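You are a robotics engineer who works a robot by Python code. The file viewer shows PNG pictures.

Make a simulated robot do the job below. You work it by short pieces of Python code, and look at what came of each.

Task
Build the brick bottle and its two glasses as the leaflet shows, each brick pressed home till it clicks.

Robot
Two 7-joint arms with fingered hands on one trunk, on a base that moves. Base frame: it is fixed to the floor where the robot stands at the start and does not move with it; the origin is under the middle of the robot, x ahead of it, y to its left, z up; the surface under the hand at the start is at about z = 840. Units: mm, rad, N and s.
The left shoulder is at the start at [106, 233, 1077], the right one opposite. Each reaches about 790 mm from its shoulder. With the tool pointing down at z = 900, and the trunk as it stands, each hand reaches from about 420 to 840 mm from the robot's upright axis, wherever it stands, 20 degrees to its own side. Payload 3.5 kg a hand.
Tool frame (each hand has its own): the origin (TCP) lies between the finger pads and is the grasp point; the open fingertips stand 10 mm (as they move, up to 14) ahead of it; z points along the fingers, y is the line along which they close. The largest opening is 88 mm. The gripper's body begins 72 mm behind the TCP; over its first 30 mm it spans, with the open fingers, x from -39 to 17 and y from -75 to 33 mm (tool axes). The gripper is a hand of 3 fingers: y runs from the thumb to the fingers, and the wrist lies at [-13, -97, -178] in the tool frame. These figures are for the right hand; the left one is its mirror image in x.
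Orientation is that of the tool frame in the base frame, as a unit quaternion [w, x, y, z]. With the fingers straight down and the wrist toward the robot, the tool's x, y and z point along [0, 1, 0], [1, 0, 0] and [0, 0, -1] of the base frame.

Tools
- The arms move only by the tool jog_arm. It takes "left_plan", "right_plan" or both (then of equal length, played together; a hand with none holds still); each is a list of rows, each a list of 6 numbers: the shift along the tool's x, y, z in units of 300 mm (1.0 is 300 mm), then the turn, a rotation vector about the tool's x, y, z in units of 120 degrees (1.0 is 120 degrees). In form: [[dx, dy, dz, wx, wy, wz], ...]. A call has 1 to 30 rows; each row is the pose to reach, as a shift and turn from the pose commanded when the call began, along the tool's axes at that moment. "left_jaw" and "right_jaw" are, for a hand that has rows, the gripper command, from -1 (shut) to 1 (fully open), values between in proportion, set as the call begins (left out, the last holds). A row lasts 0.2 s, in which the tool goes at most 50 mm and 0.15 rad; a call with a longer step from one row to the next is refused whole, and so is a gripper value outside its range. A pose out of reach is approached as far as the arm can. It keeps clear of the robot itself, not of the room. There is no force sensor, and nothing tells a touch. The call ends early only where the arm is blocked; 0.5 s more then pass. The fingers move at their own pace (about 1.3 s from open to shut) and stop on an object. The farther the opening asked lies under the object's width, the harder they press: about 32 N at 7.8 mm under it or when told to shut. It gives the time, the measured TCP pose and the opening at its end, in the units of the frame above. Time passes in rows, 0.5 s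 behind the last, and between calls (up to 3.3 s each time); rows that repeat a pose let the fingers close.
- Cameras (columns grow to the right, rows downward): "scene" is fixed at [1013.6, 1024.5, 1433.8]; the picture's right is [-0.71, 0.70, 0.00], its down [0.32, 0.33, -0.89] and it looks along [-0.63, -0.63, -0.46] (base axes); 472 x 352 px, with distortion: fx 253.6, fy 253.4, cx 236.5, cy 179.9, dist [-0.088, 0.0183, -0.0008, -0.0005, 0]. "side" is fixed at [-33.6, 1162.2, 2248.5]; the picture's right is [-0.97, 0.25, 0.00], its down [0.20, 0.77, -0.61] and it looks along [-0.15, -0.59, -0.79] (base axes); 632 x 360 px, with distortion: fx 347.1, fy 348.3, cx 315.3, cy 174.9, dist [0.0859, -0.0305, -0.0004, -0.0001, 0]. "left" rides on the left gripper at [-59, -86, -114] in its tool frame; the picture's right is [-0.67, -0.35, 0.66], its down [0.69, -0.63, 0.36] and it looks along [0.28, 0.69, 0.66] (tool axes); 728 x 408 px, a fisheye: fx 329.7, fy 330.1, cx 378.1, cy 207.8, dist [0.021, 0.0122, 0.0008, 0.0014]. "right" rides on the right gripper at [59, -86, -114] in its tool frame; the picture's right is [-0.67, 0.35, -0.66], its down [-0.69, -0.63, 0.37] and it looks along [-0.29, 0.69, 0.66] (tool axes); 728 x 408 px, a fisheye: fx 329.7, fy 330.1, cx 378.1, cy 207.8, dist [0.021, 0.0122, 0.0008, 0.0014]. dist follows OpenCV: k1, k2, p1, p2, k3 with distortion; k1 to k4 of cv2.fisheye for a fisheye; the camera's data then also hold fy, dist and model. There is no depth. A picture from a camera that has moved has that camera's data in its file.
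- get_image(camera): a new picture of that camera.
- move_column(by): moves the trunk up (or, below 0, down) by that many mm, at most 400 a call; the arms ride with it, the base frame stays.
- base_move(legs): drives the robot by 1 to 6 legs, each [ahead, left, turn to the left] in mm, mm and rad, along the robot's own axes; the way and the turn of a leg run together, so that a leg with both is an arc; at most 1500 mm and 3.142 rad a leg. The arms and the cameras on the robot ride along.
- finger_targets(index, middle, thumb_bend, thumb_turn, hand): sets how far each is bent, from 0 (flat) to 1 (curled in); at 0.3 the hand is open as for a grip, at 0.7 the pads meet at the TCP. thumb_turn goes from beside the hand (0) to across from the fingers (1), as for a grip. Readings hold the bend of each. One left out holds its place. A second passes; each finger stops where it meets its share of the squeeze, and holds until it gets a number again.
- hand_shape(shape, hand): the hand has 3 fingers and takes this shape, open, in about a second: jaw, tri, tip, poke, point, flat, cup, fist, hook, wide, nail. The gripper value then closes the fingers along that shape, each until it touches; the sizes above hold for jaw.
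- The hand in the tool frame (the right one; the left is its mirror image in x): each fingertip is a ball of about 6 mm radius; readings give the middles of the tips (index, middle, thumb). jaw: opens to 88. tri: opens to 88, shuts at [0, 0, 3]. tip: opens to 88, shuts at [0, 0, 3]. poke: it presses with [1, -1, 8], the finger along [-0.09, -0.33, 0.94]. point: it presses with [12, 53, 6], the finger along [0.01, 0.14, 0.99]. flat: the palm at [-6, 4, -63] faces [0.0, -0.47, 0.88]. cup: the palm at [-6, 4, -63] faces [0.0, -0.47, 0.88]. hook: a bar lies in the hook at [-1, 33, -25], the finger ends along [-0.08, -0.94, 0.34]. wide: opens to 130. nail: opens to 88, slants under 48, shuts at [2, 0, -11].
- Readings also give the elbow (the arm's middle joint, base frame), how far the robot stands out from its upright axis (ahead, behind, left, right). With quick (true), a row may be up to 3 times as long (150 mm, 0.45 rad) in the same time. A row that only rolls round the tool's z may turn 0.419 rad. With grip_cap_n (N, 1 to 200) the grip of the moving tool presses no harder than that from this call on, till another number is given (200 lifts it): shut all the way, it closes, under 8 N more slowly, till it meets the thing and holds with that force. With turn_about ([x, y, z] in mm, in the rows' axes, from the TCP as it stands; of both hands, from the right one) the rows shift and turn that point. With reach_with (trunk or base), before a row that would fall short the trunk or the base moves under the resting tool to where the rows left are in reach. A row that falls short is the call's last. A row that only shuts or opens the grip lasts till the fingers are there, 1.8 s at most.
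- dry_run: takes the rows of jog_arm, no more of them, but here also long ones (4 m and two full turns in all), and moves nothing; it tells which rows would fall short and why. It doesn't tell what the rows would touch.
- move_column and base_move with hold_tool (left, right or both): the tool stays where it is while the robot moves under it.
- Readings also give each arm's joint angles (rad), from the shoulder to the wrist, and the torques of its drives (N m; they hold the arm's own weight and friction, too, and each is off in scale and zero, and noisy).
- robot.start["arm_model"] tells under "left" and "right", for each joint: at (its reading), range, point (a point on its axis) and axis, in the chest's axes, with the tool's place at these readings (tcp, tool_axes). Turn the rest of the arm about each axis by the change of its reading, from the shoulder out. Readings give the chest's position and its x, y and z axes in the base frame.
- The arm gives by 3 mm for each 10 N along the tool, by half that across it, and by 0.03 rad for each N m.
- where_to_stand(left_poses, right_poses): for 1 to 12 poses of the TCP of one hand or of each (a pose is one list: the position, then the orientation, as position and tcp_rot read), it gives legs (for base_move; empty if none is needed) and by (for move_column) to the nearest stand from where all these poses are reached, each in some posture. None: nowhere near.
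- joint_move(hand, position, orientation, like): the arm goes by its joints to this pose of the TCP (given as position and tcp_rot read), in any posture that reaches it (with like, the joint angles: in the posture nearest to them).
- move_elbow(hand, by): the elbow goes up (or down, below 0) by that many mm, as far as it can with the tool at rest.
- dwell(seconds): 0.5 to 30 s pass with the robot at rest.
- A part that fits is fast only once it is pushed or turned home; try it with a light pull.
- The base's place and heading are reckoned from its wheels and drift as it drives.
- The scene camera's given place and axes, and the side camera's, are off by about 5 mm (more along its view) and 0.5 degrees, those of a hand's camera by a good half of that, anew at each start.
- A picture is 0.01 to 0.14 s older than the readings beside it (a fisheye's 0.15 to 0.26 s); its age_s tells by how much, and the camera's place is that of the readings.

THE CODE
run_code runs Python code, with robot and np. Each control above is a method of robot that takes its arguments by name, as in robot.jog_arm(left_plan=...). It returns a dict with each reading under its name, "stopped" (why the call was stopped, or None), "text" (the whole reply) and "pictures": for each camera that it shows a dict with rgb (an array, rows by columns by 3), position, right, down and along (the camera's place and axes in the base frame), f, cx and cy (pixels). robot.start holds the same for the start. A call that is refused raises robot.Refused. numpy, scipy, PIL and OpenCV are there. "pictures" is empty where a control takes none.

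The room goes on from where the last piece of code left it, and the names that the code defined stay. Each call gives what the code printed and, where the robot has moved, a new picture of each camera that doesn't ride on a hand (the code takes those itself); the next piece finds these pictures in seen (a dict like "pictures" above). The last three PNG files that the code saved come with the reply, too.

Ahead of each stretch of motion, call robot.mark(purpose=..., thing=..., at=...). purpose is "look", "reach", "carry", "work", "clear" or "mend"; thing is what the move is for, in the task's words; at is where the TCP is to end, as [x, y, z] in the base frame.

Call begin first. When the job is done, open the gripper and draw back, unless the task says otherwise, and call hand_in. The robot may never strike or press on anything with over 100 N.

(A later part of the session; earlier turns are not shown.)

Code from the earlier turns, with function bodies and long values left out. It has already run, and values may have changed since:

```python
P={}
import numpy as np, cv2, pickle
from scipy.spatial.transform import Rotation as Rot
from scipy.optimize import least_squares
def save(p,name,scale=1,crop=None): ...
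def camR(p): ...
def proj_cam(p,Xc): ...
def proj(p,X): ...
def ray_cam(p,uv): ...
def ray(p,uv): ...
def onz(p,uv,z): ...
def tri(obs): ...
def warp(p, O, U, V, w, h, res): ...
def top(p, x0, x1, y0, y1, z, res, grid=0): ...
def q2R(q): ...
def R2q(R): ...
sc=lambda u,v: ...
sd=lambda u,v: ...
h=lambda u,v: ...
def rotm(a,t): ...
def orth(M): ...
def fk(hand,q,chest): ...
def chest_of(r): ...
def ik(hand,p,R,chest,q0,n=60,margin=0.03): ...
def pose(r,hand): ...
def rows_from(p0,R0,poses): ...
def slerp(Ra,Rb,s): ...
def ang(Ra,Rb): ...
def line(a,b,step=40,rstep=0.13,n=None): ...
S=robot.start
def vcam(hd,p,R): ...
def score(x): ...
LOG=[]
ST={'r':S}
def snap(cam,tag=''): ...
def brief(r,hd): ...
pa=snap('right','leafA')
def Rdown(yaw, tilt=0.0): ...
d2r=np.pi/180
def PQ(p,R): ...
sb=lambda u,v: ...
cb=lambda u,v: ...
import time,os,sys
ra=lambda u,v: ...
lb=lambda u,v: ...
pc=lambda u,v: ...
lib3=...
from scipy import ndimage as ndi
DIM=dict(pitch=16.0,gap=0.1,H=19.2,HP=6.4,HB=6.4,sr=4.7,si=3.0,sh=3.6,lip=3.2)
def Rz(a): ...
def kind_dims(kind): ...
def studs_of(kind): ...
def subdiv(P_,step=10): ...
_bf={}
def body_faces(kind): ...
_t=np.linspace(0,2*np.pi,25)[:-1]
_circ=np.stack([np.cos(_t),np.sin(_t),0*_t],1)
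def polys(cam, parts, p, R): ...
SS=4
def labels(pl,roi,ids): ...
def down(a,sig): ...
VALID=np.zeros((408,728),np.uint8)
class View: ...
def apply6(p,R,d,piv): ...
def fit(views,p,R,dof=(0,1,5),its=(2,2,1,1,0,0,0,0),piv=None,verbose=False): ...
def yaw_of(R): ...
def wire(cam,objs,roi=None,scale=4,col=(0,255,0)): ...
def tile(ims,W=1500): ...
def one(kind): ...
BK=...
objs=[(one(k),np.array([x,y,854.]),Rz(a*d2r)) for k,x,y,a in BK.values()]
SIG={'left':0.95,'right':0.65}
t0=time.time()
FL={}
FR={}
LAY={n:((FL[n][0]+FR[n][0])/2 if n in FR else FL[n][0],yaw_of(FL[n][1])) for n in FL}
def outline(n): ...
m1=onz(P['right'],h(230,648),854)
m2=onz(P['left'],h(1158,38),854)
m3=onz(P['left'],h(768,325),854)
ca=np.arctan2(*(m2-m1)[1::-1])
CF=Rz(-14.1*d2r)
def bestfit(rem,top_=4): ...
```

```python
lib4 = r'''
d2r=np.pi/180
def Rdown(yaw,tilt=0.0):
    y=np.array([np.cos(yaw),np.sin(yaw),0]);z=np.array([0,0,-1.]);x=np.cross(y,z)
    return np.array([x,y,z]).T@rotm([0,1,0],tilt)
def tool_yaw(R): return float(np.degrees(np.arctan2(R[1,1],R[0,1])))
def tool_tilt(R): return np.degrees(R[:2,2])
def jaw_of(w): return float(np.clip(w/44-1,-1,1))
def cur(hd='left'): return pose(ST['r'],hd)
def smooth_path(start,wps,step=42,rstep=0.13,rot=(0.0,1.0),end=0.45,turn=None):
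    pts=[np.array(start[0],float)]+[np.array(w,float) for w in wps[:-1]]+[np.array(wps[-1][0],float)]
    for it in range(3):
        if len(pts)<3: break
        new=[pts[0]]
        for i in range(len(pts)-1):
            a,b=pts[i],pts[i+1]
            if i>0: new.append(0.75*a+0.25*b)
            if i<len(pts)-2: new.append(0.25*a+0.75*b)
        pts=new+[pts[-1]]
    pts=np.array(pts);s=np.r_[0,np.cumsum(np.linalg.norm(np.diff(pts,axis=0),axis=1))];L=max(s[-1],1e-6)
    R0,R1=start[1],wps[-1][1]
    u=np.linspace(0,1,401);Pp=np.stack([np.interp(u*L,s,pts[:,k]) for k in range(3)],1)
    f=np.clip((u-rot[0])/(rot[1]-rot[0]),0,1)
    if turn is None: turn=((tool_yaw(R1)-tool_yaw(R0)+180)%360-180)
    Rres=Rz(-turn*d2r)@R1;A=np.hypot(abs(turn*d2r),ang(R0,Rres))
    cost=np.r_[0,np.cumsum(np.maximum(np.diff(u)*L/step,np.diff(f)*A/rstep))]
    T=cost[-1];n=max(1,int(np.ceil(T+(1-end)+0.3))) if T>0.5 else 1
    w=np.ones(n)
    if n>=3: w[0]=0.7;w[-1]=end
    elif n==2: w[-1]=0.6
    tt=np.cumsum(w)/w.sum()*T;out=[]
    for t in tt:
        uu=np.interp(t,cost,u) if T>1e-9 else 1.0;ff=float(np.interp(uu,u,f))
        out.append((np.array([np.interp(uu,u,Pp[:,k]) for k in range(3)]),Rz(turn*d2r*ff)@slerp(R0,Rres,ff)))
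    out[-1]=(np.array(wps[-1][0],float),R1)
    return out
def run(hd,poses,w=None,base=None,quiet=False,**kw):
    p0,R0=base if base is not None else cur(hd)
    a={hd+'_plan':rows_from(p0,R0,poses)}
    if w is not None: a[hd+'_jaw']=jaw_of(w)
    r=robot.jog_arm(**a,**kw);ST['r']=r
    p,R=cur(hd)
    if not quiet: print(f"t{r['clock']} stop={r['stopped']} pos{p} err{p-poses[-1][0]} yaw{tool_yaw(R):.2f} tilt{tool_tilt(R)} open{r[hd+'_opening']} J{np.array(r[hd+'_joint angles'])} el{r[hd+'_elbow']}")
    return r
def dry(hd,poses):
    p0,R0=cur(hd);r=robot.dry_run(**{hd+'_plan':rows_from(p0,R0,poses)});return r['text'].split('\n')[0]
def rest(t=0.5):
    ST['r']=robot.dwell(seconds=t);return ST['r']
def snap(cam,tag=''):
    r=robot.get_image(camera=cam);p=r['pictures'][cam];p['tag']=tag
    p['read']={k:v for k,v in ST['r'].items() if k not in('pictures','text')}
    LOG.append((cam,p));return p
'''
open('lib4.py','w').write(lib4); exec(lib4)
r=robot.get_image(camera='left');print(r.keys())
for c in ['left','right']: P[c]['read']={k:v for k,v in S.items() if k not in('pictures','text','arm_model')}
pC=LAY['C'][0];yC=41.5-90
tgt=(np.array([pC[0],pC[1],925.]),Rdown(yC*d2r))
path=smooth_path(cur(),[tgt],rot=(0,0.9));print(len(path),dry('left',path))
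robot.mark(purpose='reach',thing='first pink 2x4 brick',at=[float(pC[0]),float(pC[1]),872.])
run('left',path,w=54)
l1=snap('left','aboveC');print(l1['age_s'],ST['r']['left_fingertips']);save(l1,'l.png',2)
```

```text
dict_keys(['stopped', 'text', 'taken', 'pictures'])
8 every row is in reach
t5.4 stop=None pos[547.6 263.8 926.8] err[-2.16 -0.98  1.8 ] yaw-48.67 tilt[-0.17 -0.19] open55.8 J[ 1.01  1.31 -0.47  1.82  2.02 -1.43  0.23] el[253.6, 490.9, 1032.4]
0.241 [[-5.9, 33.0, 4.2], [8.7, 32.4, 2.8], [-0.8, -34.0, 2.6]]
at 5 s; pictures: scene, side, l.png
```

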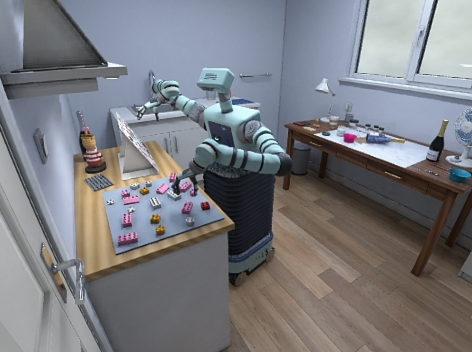

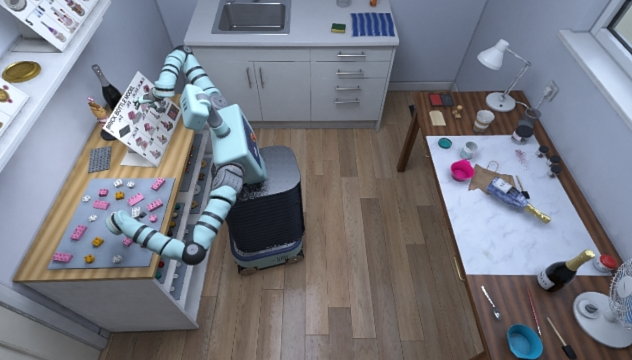

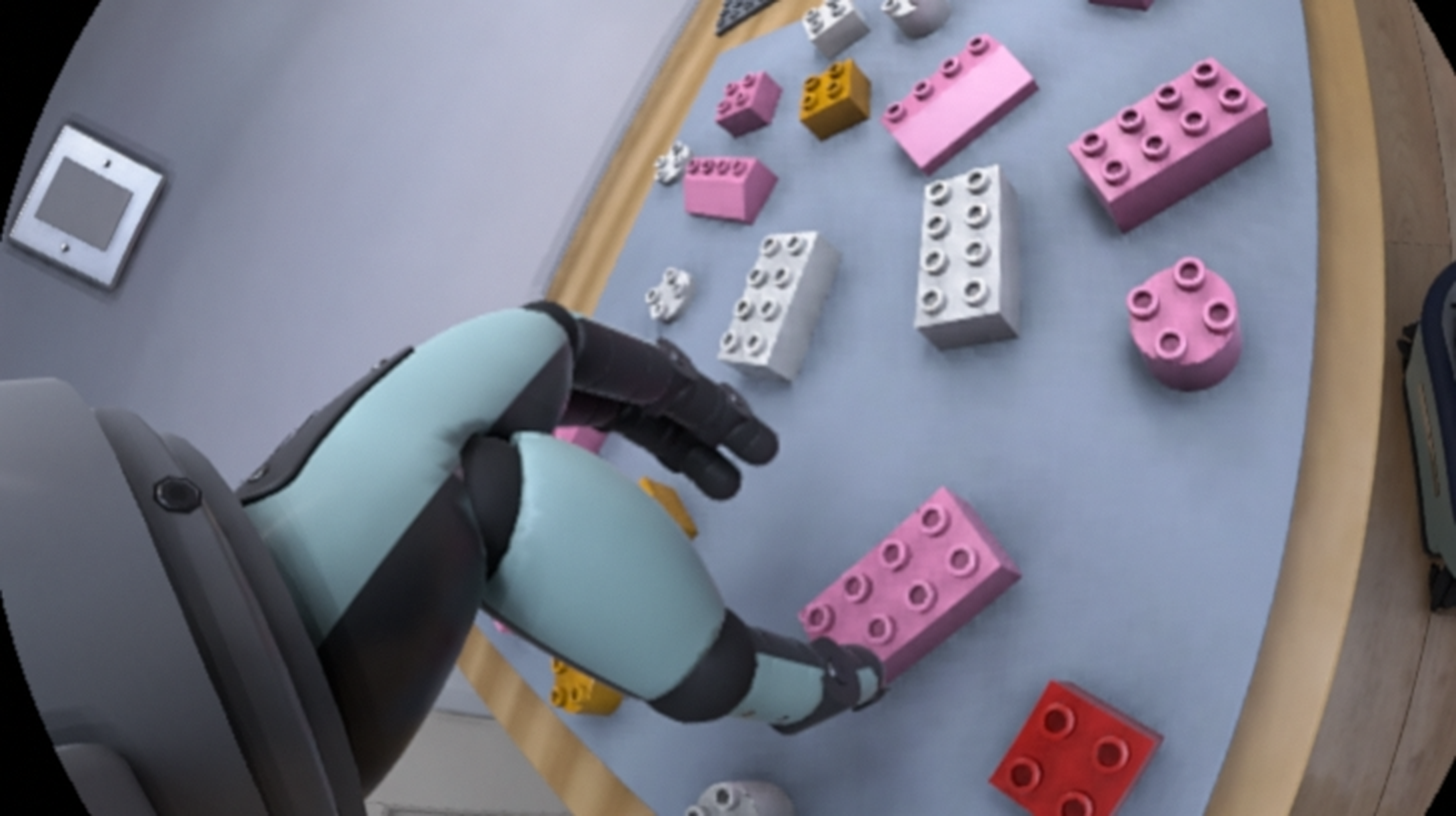

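```python
lib5 = r'''
STATIC=np.zeros((408,728),np.uint8)
cv2.fillPoly(STATIC,[np.array([(0,370),(130,395),(240,470),(340,380),(440,318),(540,292),(585,315),(580,400),(555,430),(620,465),(700,545),(745,610),(700,690),(620,690),(490,615),(440,700),(370,816),(0,816)],np.int32)//2],1)
ZONE=np.zeros((408,728),np.uint8)
cv2.fillPoly(ZONE,[np.array([(540,290),(760,350),(850,470),(940,720),(920,800),(760,780),(600,690),(500,450)],np.int32)//2],1)
def handmask(cam,hd='left',dark=62):
    I=cv2.GaussianBlur(np.asarray(cam['rgb']).astype(np.float32),(0,0),0.8);Rr,Gg,Bb=I[...,0],I[...,1],I[...,2]
    St,Zn=STATIC,ZONE
    if hd=='right':
        M=np.float32([[-1,0,756],[0,1,0]]);St=cv2.warpAffine(STATIC,M,(728,408));Zn=cv2.warpAffine(ZONE,M,(728,408))
    teal=(Gg-Rr>0.13*Gg)&(Bb-Gg<0.55*(Gg-Rr));dk=(I.max(-1)<dark+14)&(I.max(-1)-I.min(-1)<26)
    m=((teal|dk)&(Zn>0)).astype(np.uint8);m=cv2.morphologyEx(m,cv2.MORPH_OPEN,np.ones((3,3),np.uint8))
    m=cv2.morphologyEx(m|St,cv2.MORPH_CLOSE,cv2.getStructuringElement(cv2.MORPH_ELLIPSE,(7,7)))
    n,lab=cv2.connectedComponents(m);m=(lab==lab[300,100 if hd=='left' else 650]).astype(np.uint8)
    m=ndi.binary_fill_holes(m).astype(np.uint8)
    return 1-cv2.dilate(m,cv2.getStructuringElement(cv2.MORPH_ELLIPSE,(7,7)))
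def corr_cam(cam,d):
    # d: shift and turn in the camera's own frame
    c=dict(cam);Rc=camR(cam);M=Rc@Rot.from_rotvec(d[3:6]).as_matrix()
    c['position']=cam['position']+Rc@d[:3];c['right'],c['down'],c['along']=M[:,0],M[:,1],M[:,2]
    return c
def lin6(v,p,R,piv=np.array([0,0,12.]),ex=0):
    if not v.prep(v.cam,p,R,ex): return None
    dist=np.linalg.norm(p-v.cam['position']);st=dist/330*0.45
    ext=max(v.roi[2]-v.roi[0],v.roi[3]-v.roi[1])*dist/330/2.5
    # steps in a frame along the view ray, so that the weak directions get long steps
    e3=(p+R@piv-v.cam['position']);e3/=np.linalg.norm(e3);e1=np.cross(e3,[0.3,0.5,0.81]);e1/=np.linalg.norm(e1);e2=np.cross(e3,e1);E=np.array([e1,e2,e3]).T
    B=np.zeros((6,6));B[:3,:3]=E*[st,st,st*dist/ext*0.8];B[3:,3:]=E*[1.5*st/ext,1.5*st/ext,st/ext]
    r0=v.res(v.cam,p,R).astype(float)
    J=np.array([(v.res(v.cam,*apply6(p,R,B[:,k],piv))-v.res(v.cam,*apply6(p,R,-B[:,k],piv)))/2 for k in range(6)],float).T@np.linalg.inv(B)
    s2=(r0**2).mean()*40
    H=J.T@J/s2;g=J.T@r0/s2;w,Vv=np.linalg.eigh(H);Lt=(Vv*np.sqrt(np.maximum(w,1e-9))).T
    Rc=camR(v.cam)
    return dict(Lt=Lt,d0=-np.linalg.solve(H+1e-9*np.eye(6),g)*1.2,p=p.copy(),R=R.copy(),cp=v.cam['position'].copy(),Rc=Rc,piv=piv,rms=v.rms,n=int(v.sel.sum()),H=H)
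def mres(m,cp,Rc,p,R):
    Q=m['Rc']@Rc.T
    c=m['cp']+Q@(p+R@m['piv']-cp)-(m['p']+m['R']@m['piv'])
    D=Q@R@m['R'].T;w=0.5*np.array([D[2,1]-D[1,2],D[0,2]-D[2,0],D[1,0]-D[0,1]])
    return m['Lt']@(np.r_[c,w]-m['d0'])
def visfrac(cam,mask,kind,p,R):
    nx,ny,H=kind_dims(kind);g=np.array([[i*nx*8,j*ny*8,H] for i in np.linspace(-1,1,7) for j in np.linspace(-1,1,5)])
    uv=np.round(proj(cam,g@R.T+p)).astype(int);ok=(uv[:,0]>=0)&(uv[:,0]<728)&(uv[:,1]>=0)&(uv[:,1]<408)
    return ((mask*VALID)[uv[ok,1],uv[ok,0]]>0).sum()/len(g)
'''
open('lib5.py','w').write(lib5); exec(lib5)
l1b=snap('left','aboveC rest');print(l1['position'],l1b['position'],np.abs(l1['rgb'].astype(int)-l1b['rgb']).mean())
mk=handmask(l1b);a=l1b['rgb'].copy();a[mk==0]=a[mk==0]//2+np.array([100,0,0],np.uint8)
mk2=handmask(pa,'right');b=pa['rgb'].copy();b[mk2==0]=b[mk2==0]//2+np.array([100,0,0],np.uint8)
save(np.vstack([a,b]),'a.png',1.5)
save(wire(l1b,[(one(BK[n][0]),*FL[n]) for n in FL],(300,0,680,408),3),'b.png')
```

```text
[ 445.9  290.2 1041.8] [ 445.9  290.2 1041.8] 2.388496103569633
at 5 s; pictures: a.png, b.png
```

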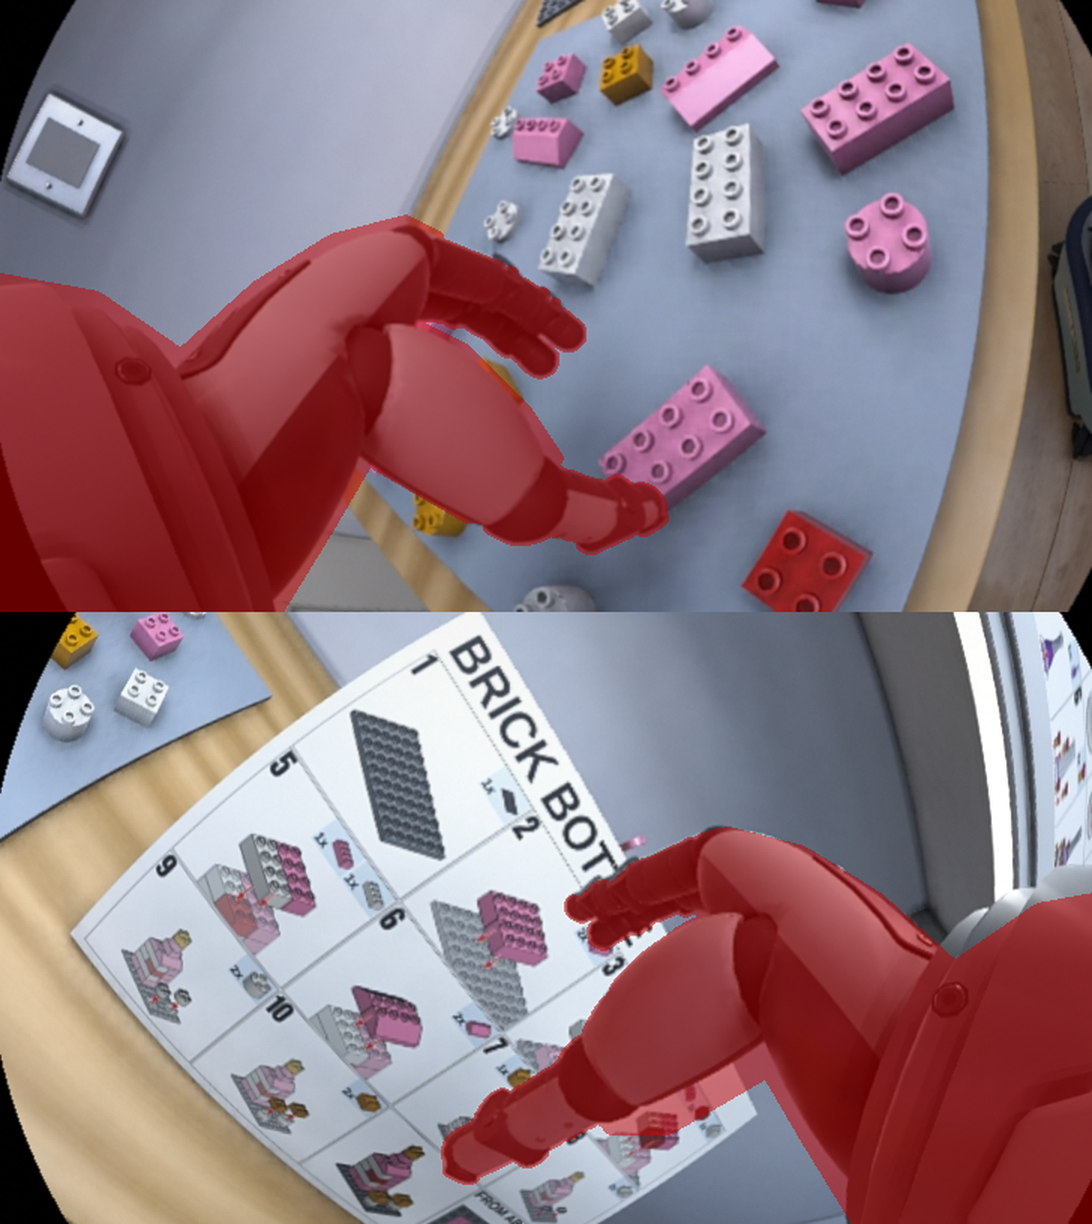

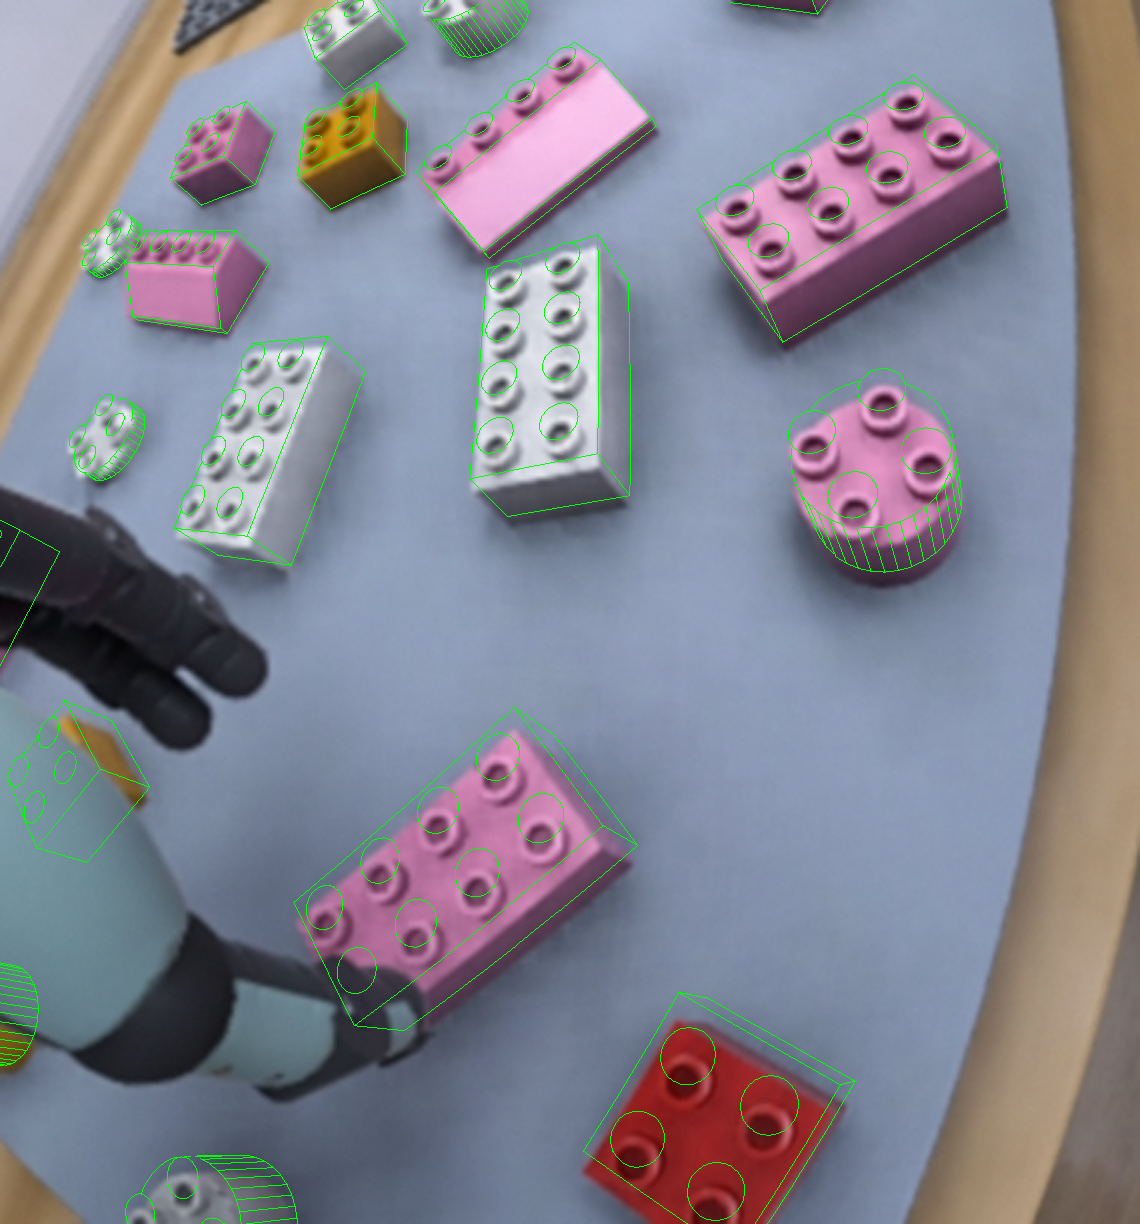

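```python
lib6 = r'''
def measure_view(hd,cam,objs,corr,minvis=0.6,its=(2,1,1,0,0),dof=(0,1,5),maxd=520):
    c=corr_cam(cam,corr);mk=handmask(cam,hd);out={}
    for n,(parts,p,R) in objs.items():
        if np.linalg.norm(p-c['position'])>maxd or visfrac(c,mk,parts[0][1],p,R)<minvis: continue
        v=View(c,parts,mk,SIG[hd]);p1,R1,inf=fit([v],p,R,dof,its)
        if inf is None: continue
        m=lin6(v,p1,R1)
        if m: out[n]=m
    return out
def bundle(VS,objs,C0,z0,sp=0.35,sr=0.0012,cprior=(3,0.005),nbase=0):
    names=sorted({n for v in VS for n in v['m']});ix={n:i for i,n in enumerate(names)};nv=len(VS)
    x0=np.r_[C0['left'],C0['right'],z0,np.zeros(6*nv),np.ravel([[*objs[n][1][:2],yaw_of(objs[n][2])*d2r] for n in names])]
    o=13+6*nv
    def f(x):
        r=[]
        for k,v in enumerate(VS):
            c=x[0:6] if v['hd']=='left' else x[6:12];e=x[13+6*k:19+6*k]
            Rc=v['Rc'];cp=v['cam']['position']+Rc@(c[:3]+e[:3]);Rc=Rc@Rot.from_rotvec(c[3:]+e[3:]).as_matrix()
            for n,m in v['m'].items():
                b=x[o+3*ix[n]:o+3*ix[n]+3];r.append(mres(m,cp,Rc,np.array([b[0],b[1],x[12]]),Rz(b[2])))
            r.append(e/([sp]*3+[sr]*3))
        r.append(x[:12]/(([cprior[0]]*3+[cprior[1]]*3)*2))
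        return np.concatenate(r)
    for v in VS: v['Rc']=camR(v['cam'])
    s=least_squares(f,x0,x_scale='jac',loss='soft_l1',f_scale=2.0,max_nfev=30);x=s.x
    sd=np.sqrt(np.diag(np.linalg.inv(s.jac.T@s.jac)))
    new=dict(objs)
    for n in names: b=x[o+3*ix[n]:o+3*ix[n]+3];new[n]=(objs[n][0],np.array([b[0],b[1],x[12]]),Rz(b[2]))
    return {'left':x[:6],'right':x[6:12]},x[12],new,x[13:o].reshape(-1,6),sd[:13],float(np.sqrt((s.fun**2).mean()))
'''
open('lib6.py','w').write(lib6); exec(lib6)
CORR={'left':np.zeros(6),'right':np.zeros(6)};ZM=852.5
OB={n:(one(BK[n][0]),np.array([*LAY[n][0][:2],ZM]),Rz(LAY[n][1]*d2r)) for n in LAY}
VS=[dict(hd='left',cam=P['left']),dict(hd='right',cam=P['right']),dict(hd='left',cam=l1b),dict(hd='right',cam=pa)]
t0=time.time()
for rep in range(2):
    for v in VS: v['m']=measure_view(v['hd'],v['cam'],OB,CORR[v['hd']],its=(3,2,2,1,0,0) if rep==0 else (1,0,0))
    CORR,ZM,OB,E,sd_,rms=bundle(VS,OB,CORR,ZM)
    k6=np.array([1,1,1,1000,1000,1000])
    print(time.time()-t0,[len(v['m']) for v in VS],'L',CORR['left']*k6,'R',CORR['right']*k6,'z',ZM,'rms',rms);print(E*k6);print(sd_*np.r_[k6,k6,1])
for n in OB: print(n,OB[n][1],round(yaw_of(OB[n][2]),1))
save(wire(corr_cam(l1b,CORR['left']),list(OB.values()),(300,0,680,408),3),'b.png')
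```

```text
24.11424207687378 [12, 12, 13, 3] L [ 1.47 -0.53  4.74 -6.09 -1.03  1.87] R [ 0.37  0.15 -0.6  -0.8   3.95 -8.42] z 847.3866322721557 rms 4.288232380113981
[[-0.08 -0.12 -0.11  1.16 -0.16  0.04]
 [-0.1  -0.25 -0.06 -0.5  -0.44 -0.06]
 [ 0.1   0.11  0.16 -1.62  0.1   0.07]
 [ 0.1   0.26  0.05  0.45  0.67 -0.31]]
[1.38 0.88 1.33 2.09 1.49 1.99 1.31 1.07 1.39 2.19 1.61 1.94 1.79]
39.57483434677124 [12, 12, 13, 3] L [ 2.02 -0.55  4.83 -6.75 -0.3   2.38] R [ 0.51  1.08 -0.27 -0.93  2.51 -8.58] z 846.4586213848601 rms 1.6551697579963658
[[-0.37 -0.29 -0.36  0.16 -0.05  0.37]
 [-0.1  -0.23 -0.09 -0.34 -0.49  0.12]
 [ 0.41  0.28  0.44 -0.49  0.03 -0.23]
 [ 0.11  0.24  0.09  0.28  0.64 -0.5 ]]
[1.42 0.91 1.34 2.02 1.46 1.98 1.31 1.1  1.4  2.18 1.53 1.9  1.8 ]
A [447.97  -6.74 846.46] 51.5
B [459.93 116.82 846.46] 23.3
C [551.13 267.24 846.46] 41.7
D [762.78 178.06 852.5 ] 65.7
E [807.94 283.66 852.5 ] -23.3
F [538.12 145.55 846.46] 89.9
G [629.53 146.   846.46] 75.3
H [545.37  59.17 846.46] 30.7
I [693.66  52.22 846.46] -26.3
J [690.43 -16.99 846.46] -7.2
K [627.91 -55.91 846.46] 20.6
L [490.59 307.52 846.46] -23.3
M [617.66  20.1  846.46] 3.9
N [684.14 247.66 846.46] 48.5
O [703.06 319.32 852.5 ] 18.4
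Q [464.42 188.58 846.46] 24.8
R [569.   -31.74 846.46] -9.2
S [598.94 353.34 846.46] 49.0
T [721.55 114.89 846.46] 41.7
U [763.09  -2.98 846.46] 21.8
at 5 s; pictures: b.png
```

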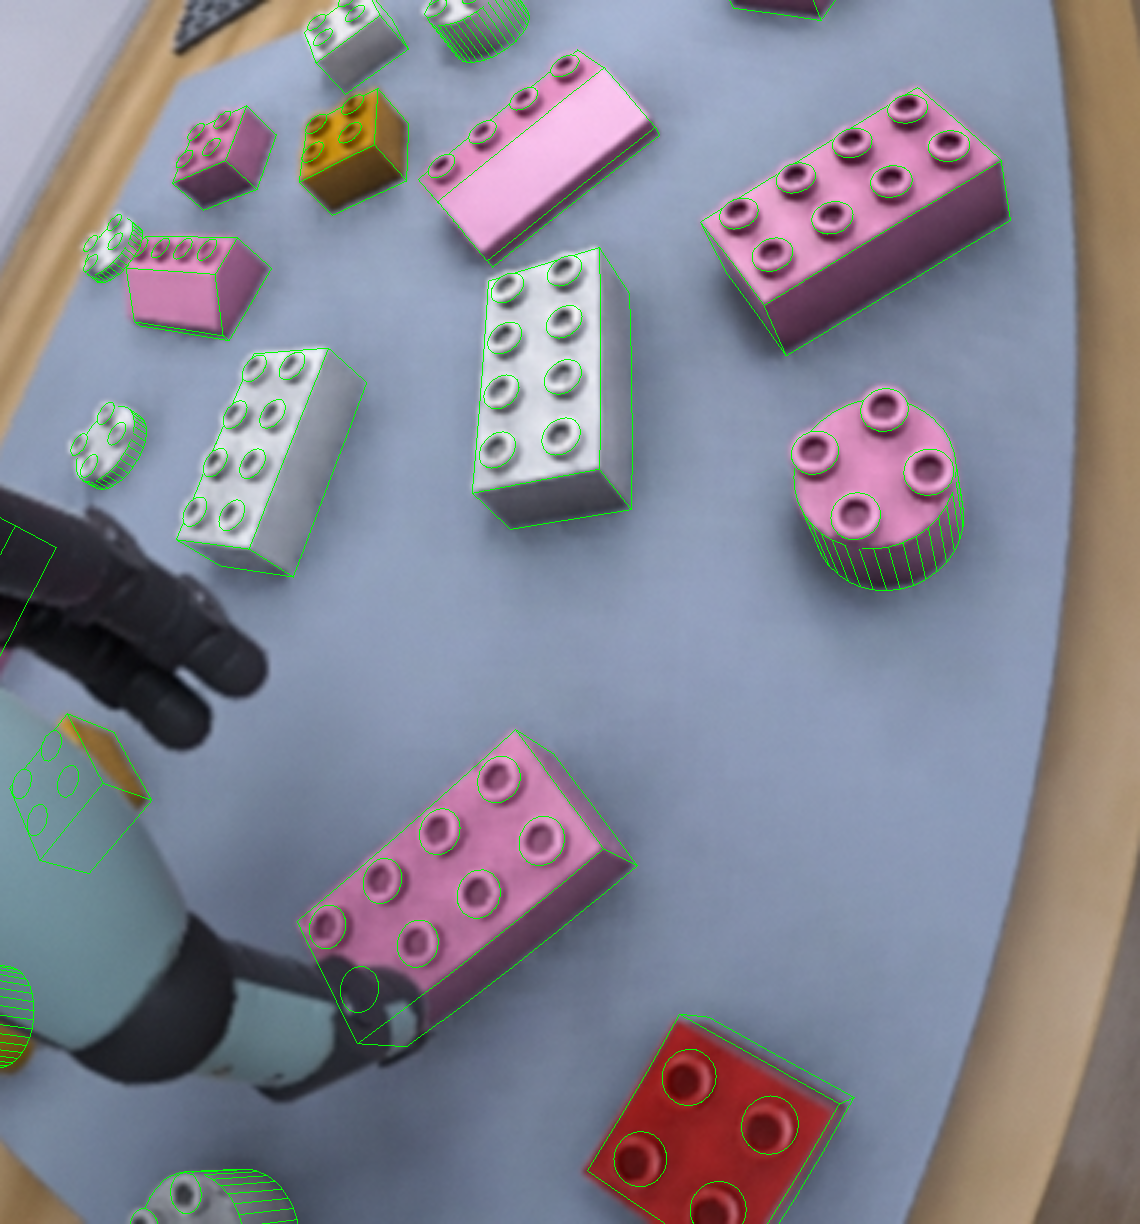

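```python
SS=6
cl=corr_cam(l1b,CORR['left']);cr=corr_cam(P['right'],CORR['right']);mk=handmask(l1b)
sets=[(cl,'B',mk,'left'),(cl,'F',mk,'left'),(cl,'C',mk,'left'),(cr,'A',None,'right'),(cr,'B',None,'right'),(cr,'F',None,'right')]
vs=[View(c,OB[n][0],m,SIG[hd]) for c,n,m,hd in sets];ps=[[OB[n][1].copy(),OB[n][2].copy()] for c,n,m,hd in sets]
keys=['gap','H','sr','si','sh']
def shape_iter(vs,ps,keys,dof=(0,1,2,5)):
    nd=len(dof);n=len(keys)+nd*len(vs);H=np.zeros((n,n));g=np.zeros(n);piv=np.array([0,0,12.])
    for i,(v,(p,R)) in enumerate(zip(vs,ps)):
        v.prep(v.cam,p,R);r0=v.res(v.cam,p,R).astype(float);J=[]
        for k in keys:
            o=DIM[k];DIM[k]=o+0.25;a=v.res(v.cam,p,R);DIM[k]=o-0.25;b=v.res(v.cam,p,R);DIM[k]=o;J.append((a-b)/0.5)
        for k in dof:
            d=np.zeros(6);d[k]=0.3 if k<3 else 0.012
            J.append((v.res(v.cam,*apply6(p,R,d,piv))-v.res(v.cam,*apply6(p,R,-d,piv)))/(2*d[k]))
        J=np.array(J,float).T;idx=np.r_[np.arange(len(keys)),len(keys)+nd*i+np.arange(nd)]
        H[np.ix_(idx,idx)]+=J.T@J;g[idx]+=J.T@r0
    dx=-np.linalg.solve(H+1e-6*np.diag(np.diag(H)),g)*1.3
    for j,k in enumerate(keys): DIM[k]=float(round(DIM[k]+dx[j],3))
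    for i in range(len(vs)):
        d=np.zeros(6);d[list(dof)]=dx[len(keys)+nd*i:len(keys)+nd*(i+1)];ps[i]=list(apply6(*ps[i],d,piv))
    print({k:DIM[k] for k in keys},[round(v.rms,1) for v in vs],[round(p[0][2],1) for p in ps])
for it in range(8): shape_iter(vs,ps,keys)
ims=[]
for v,(p,R) in list(zip(vs,ps))[:4]:
    v.prep(v.cam,p,R);a=np.clip(v.render(v.cam,p,R),0,255)
    ims.append(cv2.resize(np.hstack([v.I,a,np.clip(128+3*(a-v.I)*v.w[...,None],0,255)]).astype(np.uint8),None,fx=3,fy=3,interpolation=cv2.INTER_CUBIC))
save(tile(ims,1300),'a.png')
```

```text
{'gap': 0.109, 'H': 19.051, 'sr': 4.715, 'si': 2.815, 'sh': 3.837} [25.7, 24.4, 15.2, 16.8, 16.7, 15.7] [np.float64(846.7), np.float64(847.0), np.float64(847.0), np.float64(846.7), np.float64(846.8), np.float64(846.8)]
{'gap': 0.13, 'H': 18.968, 'sr': 4.779, 'si': 2.788, 'sh': 3.908} [17.1, 14.9, 11.3, 14.4, 14.5, 13.8] [np.float64(847.3), np.float64(847.6), np.float64(847.4), np.float64(846.8), np.float64(847.2), np.float64(847.1)]
{'gap': 0.13, 'H': 19.006, 'sr': 4.803, 'si': 2.781, 'sh': 3.938} [14.5, 13.4, 11.1, 14.4, 14.2, 13.9] [np.float64(847.5), np.float64(847.8), np.float64(847.5), np.float64(847.0), np.float64(847.4), np.float64(847.2)]
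{'gap': 0.153, 'H': 18.912, 'sr': 4.813, 'si': 2.778, 'sh': 3.961} [14.0, 13.1, 11.1, 14.3, 14.1, 13.9] [np.float64(847.7), np.float64(847.9), np.float64(847.6), np.float64(847.3), np.float64(847.8), np.float64(847.2)]
{'gap': 0.149, 'H': 18.884, 'sr': 4.816, 'si': 2.778, 'sh': 3.961} [13.8, 13.1, 11.1, 14.2, 14.0, 13.9] [np.float64(847.8), np.float64(847.9), np.float64(847.8), np.float64(847.7), np.float64(848.0), np.float64(847.2)]
{'gap': 0.163, 'H': 18.868, 'sr': 4.814, 'si': 2.777, 'sh': 3.957} [13.7, 13.1, 11.1, 14.3, 14.1, 13.9] [np.float64(847.9), np.float64(847.9), np.float64(847.9), np.float64(847.8), np.float64(848.1), np.float64(847.3)]
{'gap': 0.162, 'H': 18.838, 'sr': 4.814, 'si': 2.776, 'sh': 3.963} [13.7, 13.1, 11.1, 14.3, 14.1, 13.9] [np.float64(847.9), np.float64(848.0), np.float64(847.9), np.float64(847.9), np.float64(848.3), np.float64(847.4)]
{'gap': 0.154, 'H': 18.852, 'sr': 4.817, 'si': 2.775, 'sh': 3.959} [13.7, 13.1, 11.1, 14.3, 14.1, 14.0] [np.float64(847.8), np.float64(848.0), np.float64(847.9), np.float64(847.9), np.float64(848.3), np.float64(847.5)]
at 5 s; pictures: a.png
```

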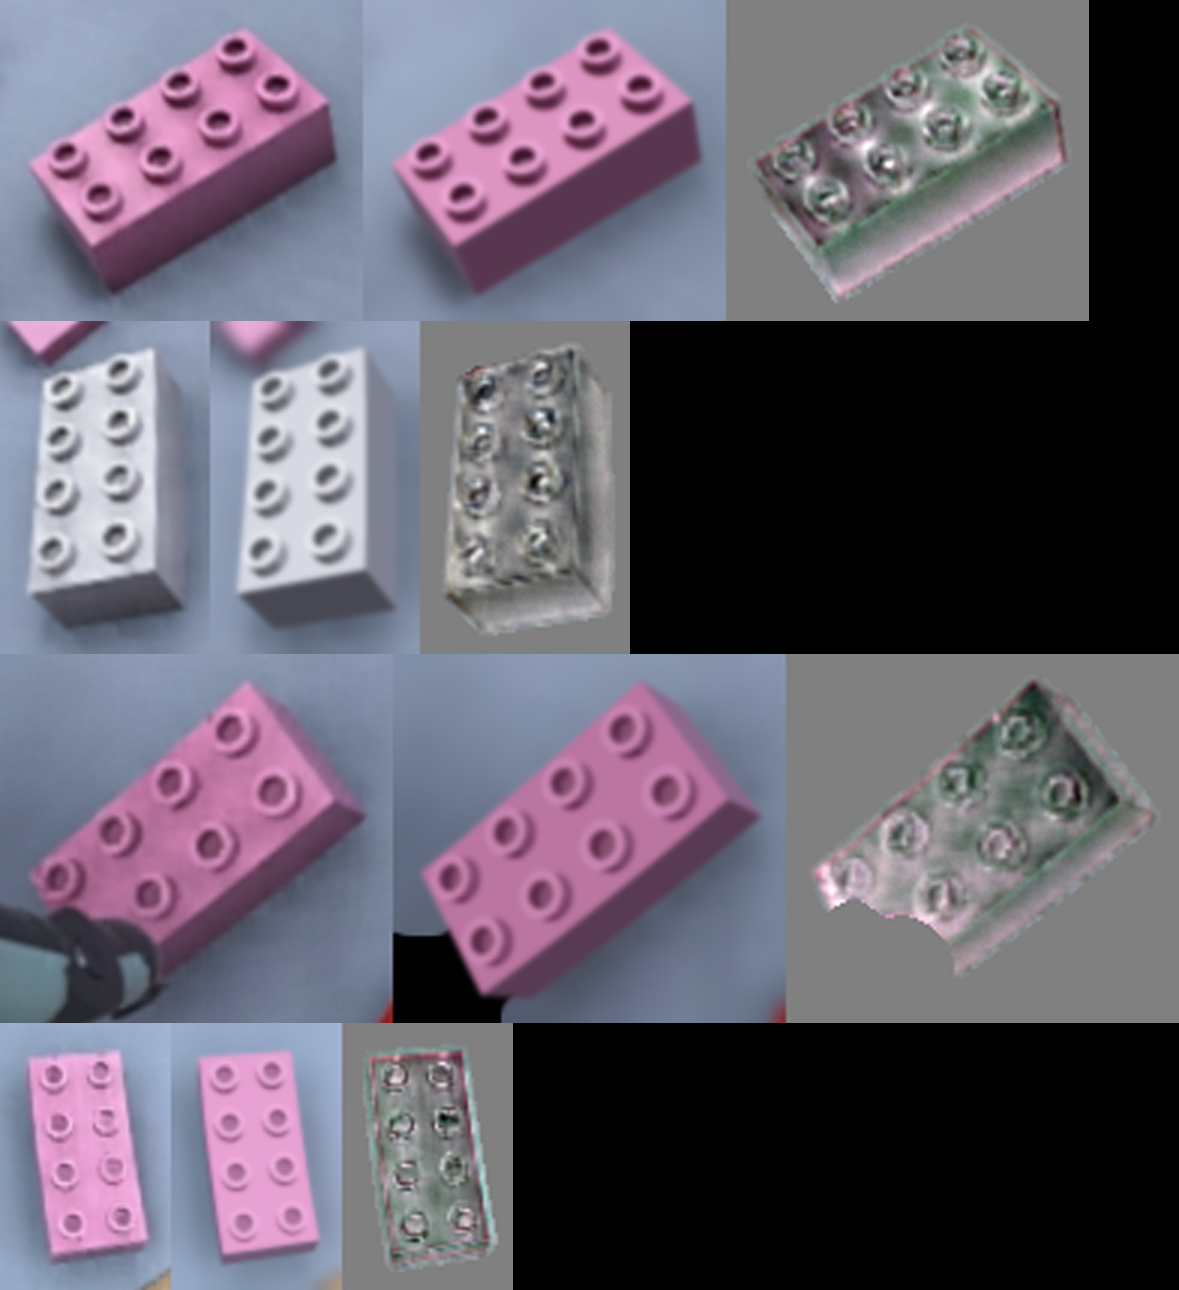

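```python
DIM.update(gap=0.15,H=18.95,sr=4.8,si=2.78,sh=3.97);SS=4
for n in OB: OB[n][1][2]=847.7
t0=time.time()
for rep in range(2):
    for v in VS: v['m']=measure_view(v['hd'],v['cam'],OB,CORR[v['hd']],its=(1,0,0),maxd=640)
    CORR,ZM,OB,E,sd_,rms=bundle(VS,OB,CORR,ZM)
    print(time.time()-t0,[len(v['m']) for v in VS],'L',CORR['left']*k6,'R',CORR['right']*k6,'z',ZM,'rms',rms);print(E*k6)
def tips_overlay(cam,hd,corr,roi=(330,150,480,400),scale=5):
    rd=cam['read'];p,R=pose(rd,hd);ims=[]
    for c,col in [(cam,(255,255,0)),(corr_cam(cam,corr),(0,255,0))]:
        x0,y0,x1,y1=roi;im=cv2.resize((255*(cam['rgb'][y0:y1,x0:x1]/255.)**0.6).astype(np.uint8),None,fx=scale,fy=scale,interpolation=cv2.INTER_CUBIC)
        for t in rd[hd+'_fingertips']:
            X=p+R@np.array(t);d=X-c['position'];d/=np.linalg.norm(d);e1=np.cross(d,[0,0,1.]);e1/=np.linalg.norm(e1);e2=np.cross(d,e1)
            uv=proj(c,X+6*(_circ[:,:1]*e1+_circ[:,1:2]*e2));cv2.polylines(im,[np.round((uv-[x0,y0]+0.5)*scale-0.5).astype(np.int32)],True,col,1)
        ims.append(im)
    return np.hstack(ims)
save(tips_overlay(l1b,'left',CORR['left']),'a.png')
save(tips_overlay(P['left'],'left',CORR['left'],(330,150,480,408)),'b.png')
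for n in OB: print(n,OB[n][1],round(yaw_of(OB[n][2]),1))
```

```text
26.776755809783936 [20, 16, 13, 3] L [ 2.34 -1.5   4.29 -7.96 -1.02  3.38] R [ 0.31  1.54 -0.54 -0.48  2.9  -7.95] z 847.1469834657607 rms 1.5291805837186632
[[-0.45 -0.36 -0.45 -0.11  0.38  0.96]
 [-0.14 -0.19 -0.06 -0.18 -0.39 -0.12]
 [ 0.5   0.34  0.53 -0.25 -0.44 -0.74]
 [ 0.14  0.21  0.05  0.15  0.56 -0.24]]
50.08470916748047 [20, 16, 13, 3] L [ 2.42 -1.38  4.27 -8.03 -0.93  3.64] R [ 0.13  1.83 -0.54 -0.58  3.03 -7.74] z 846.7746363621201 rms 1.4520284212096162
[[-0.52 -0.4  -0.49 -0.1   0.37  1.03]
 [-0.12 -0.21 -0.09 -0.1  -0.36 -0.13]
 [ 0.58  0.37  0.59 -0.27 -0.43 -0.79]
 [ 0.12  0.23  0.08  0.07  0.53 -0.22]]
A [447.41  -6.98 846.77] 51.6
B [459.41 116.52 846.77] 23.3
C [550.55 266.82 846.77] 41.7
D [765.68 179.85 846.77] 65.4
E [810.52 286.2  846.77] -23.1
F [537.55 145.21 846.77] 89.9
G [628.99 145.62 846.77] 75.2
H [544.78  59.09 846.77] 30.6
I [693.16  52.15 846.77] -26.3
J [689.86 -17.16 846.77] -7.5
K [627.27 -56.09 846.77] 20.5
L [490.67 308.08 846.77] -24.4
M [617.06  19.96 846.77] 3.9
N [683.72 247.49 846.77] 49.1
O [705.84 322.03 846.77] 17.8
Q [463.85 188.2  846.77] 24.8
R [568.35 -31.92 846.77] -9.2
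S [598.63 353.26 846.77] 48.8
T [720.81 114.63 846.77] 41.8
U [762.43  -3.06 846.77] 22.2
at 5 s; pictures: a.png, b.png
```

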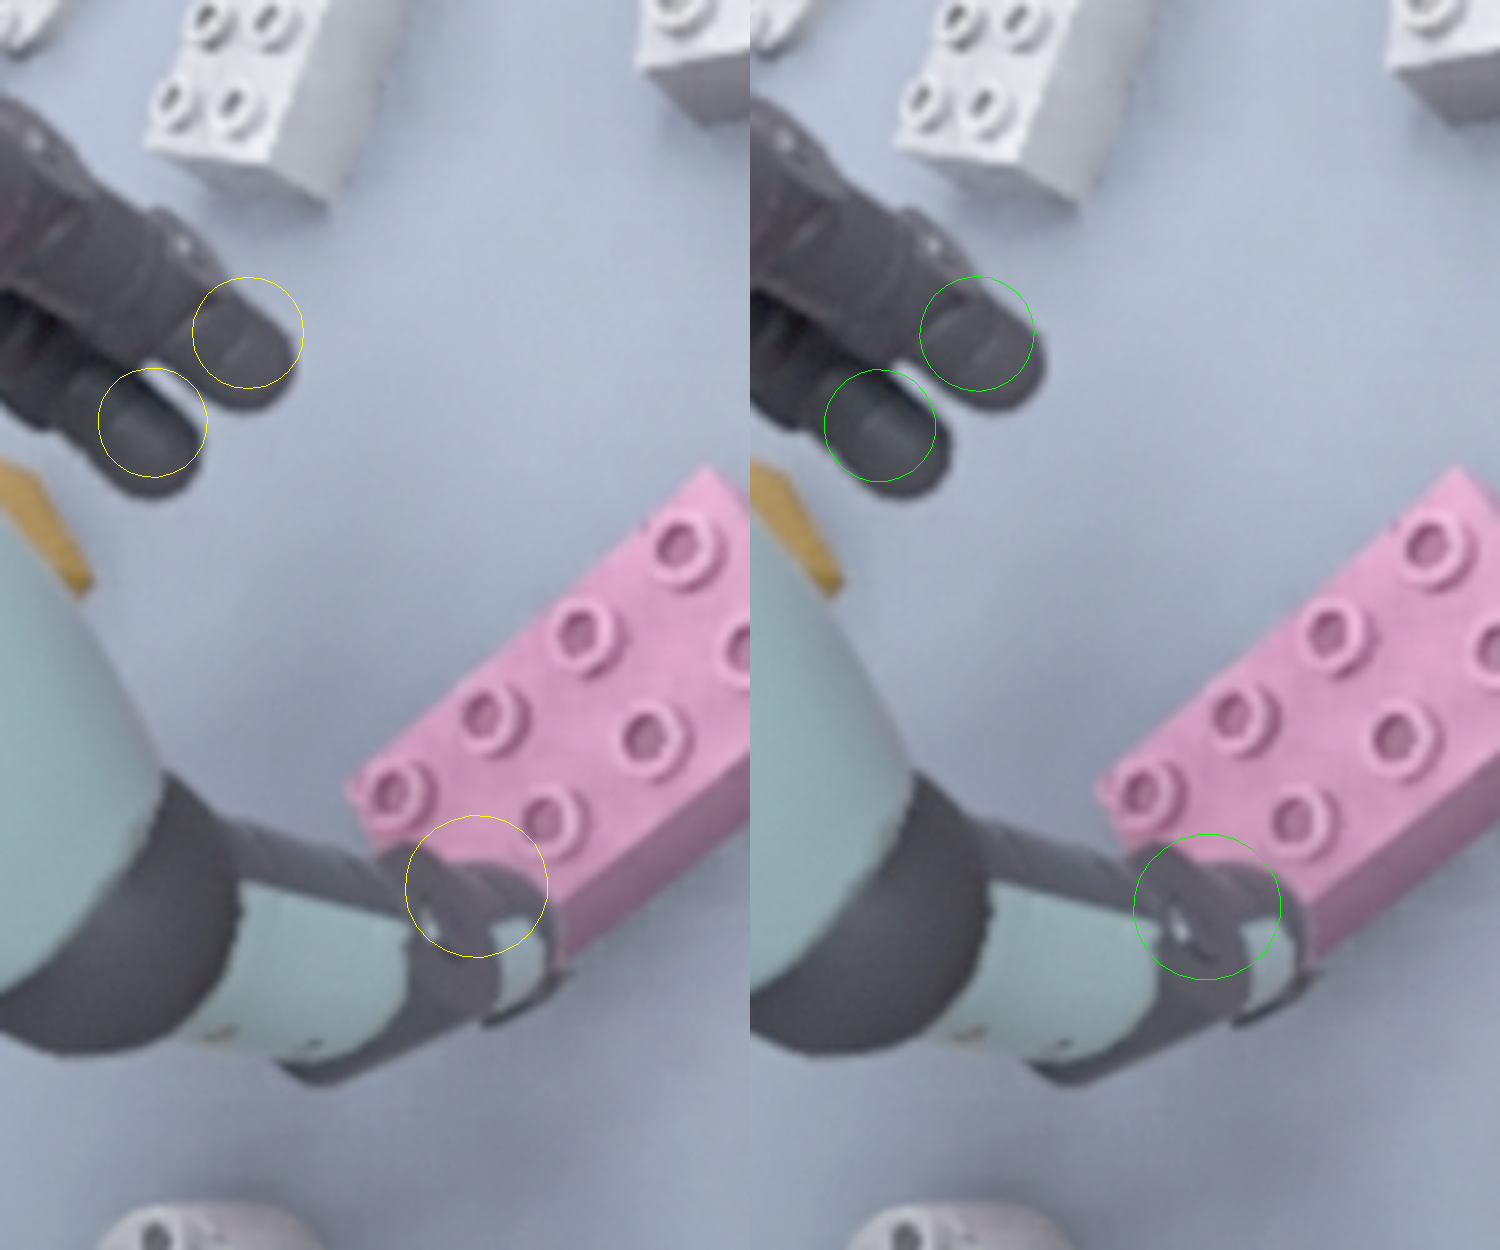

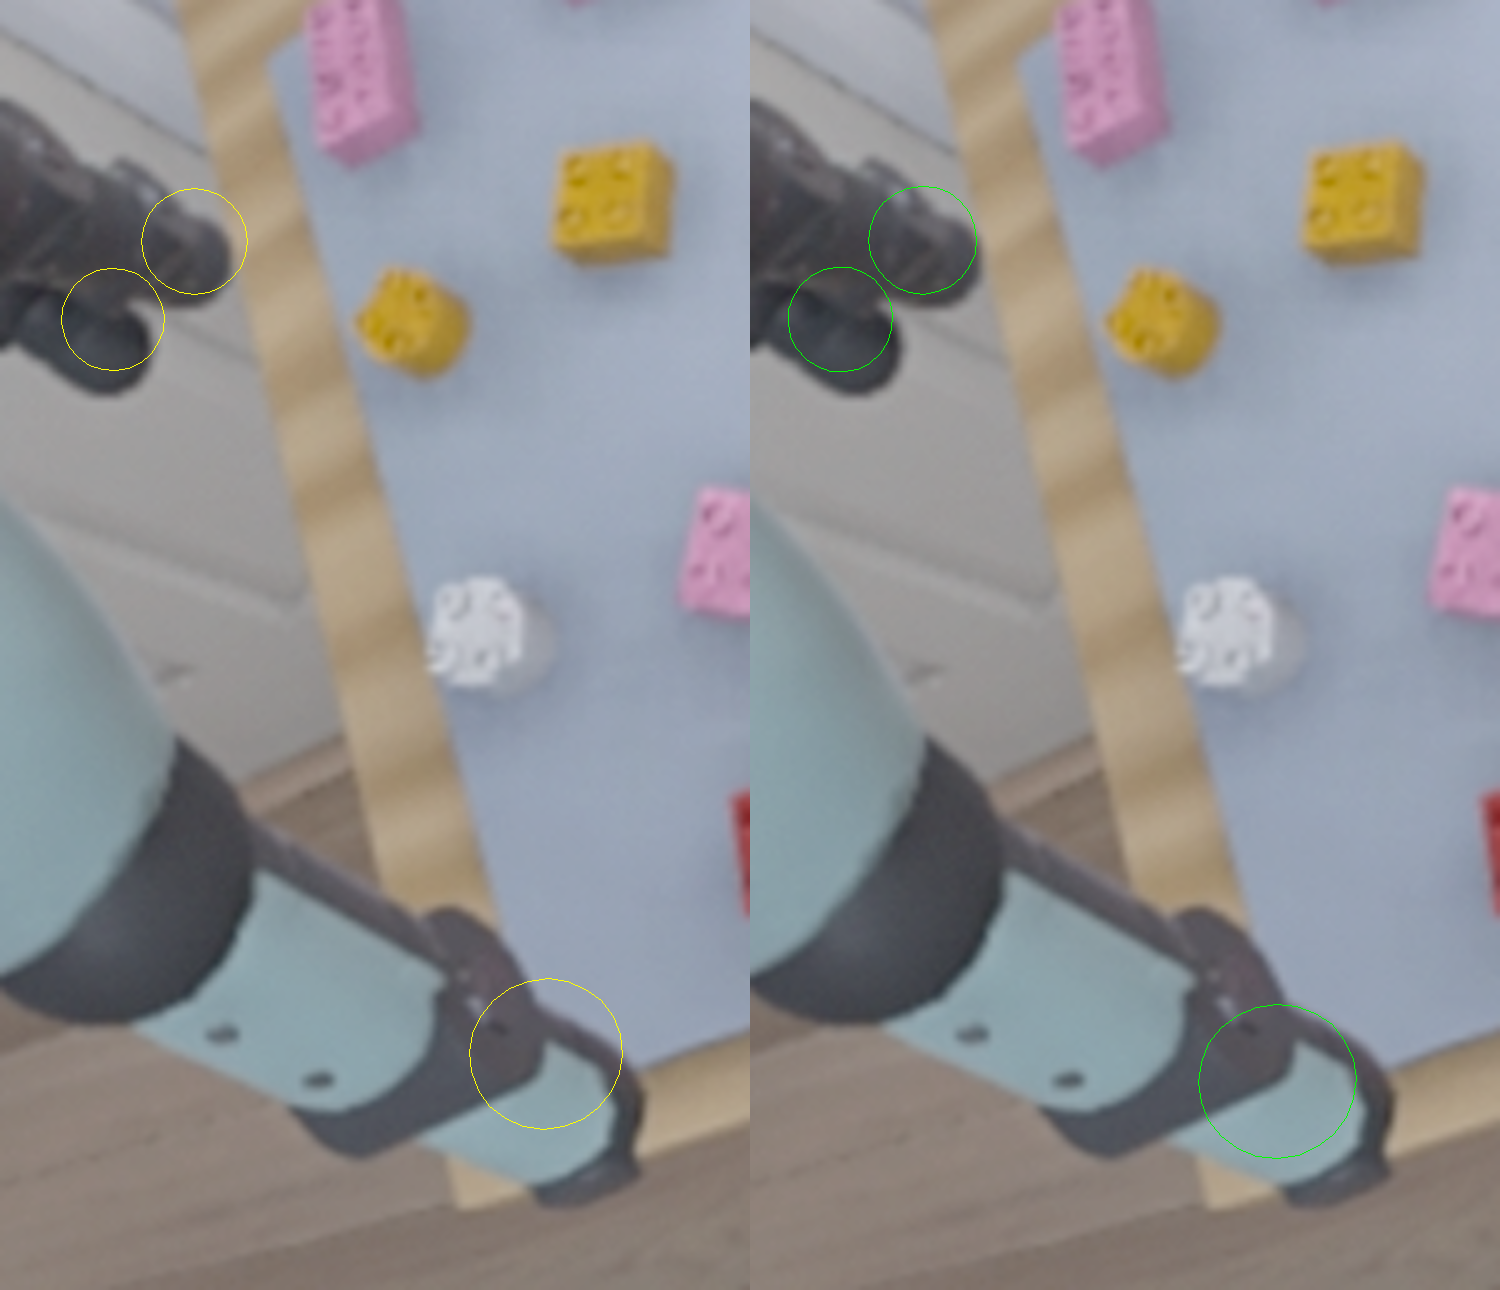

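```python
pC,RC=OB['C'][1:]
tgt=(np.array([pC[0],pC[1],ZM+18.5]),Rdown((yaw_of(RC)-90)*d2r))
run('left',smooth_path(cur(),[tgt],step=24,end=0.3))
l2=snap('left','atC');save(l2,'l.png',2)
c=corr_cam(l2,CORR['left']);v=View(c,one('24'),handmask(l2),SIG['left'])
p,R,inf=fit([v],pC,RC,(0,1,2,5),(1,1,0,0,0));print(p,yaw_of(R),inf['rms'])
pt,Rt=cur();print('in tool',Rt.T@(p-pt),ST['r']['left_fingertips'])
save(wire(c,[(one('24'),p,R)],(300,150,520,400),5),'a.png')
```

```text
t6.5 stop=None pos[552.9 267.3 866.5] err[2.35 0.48 1.23] yaw-48.16 tilt[0.13 0.3 ] open55.8 J[ 0.89  1.25 -0.49  1.8   1.88 -1.31  0.15] el[248.2, 492.5, 1000.4]
[551.76 266.17 846.67] 41.10418153938864 [30.0]
in tool [-1.7   0.13 19.82] [[-5.9, 33.0, 4.2], [8.7, 32.4, 2.8], [-0.8, -34.0, 2.6]]
at 7 s; pictures: scene, side, l.png, a.png
```

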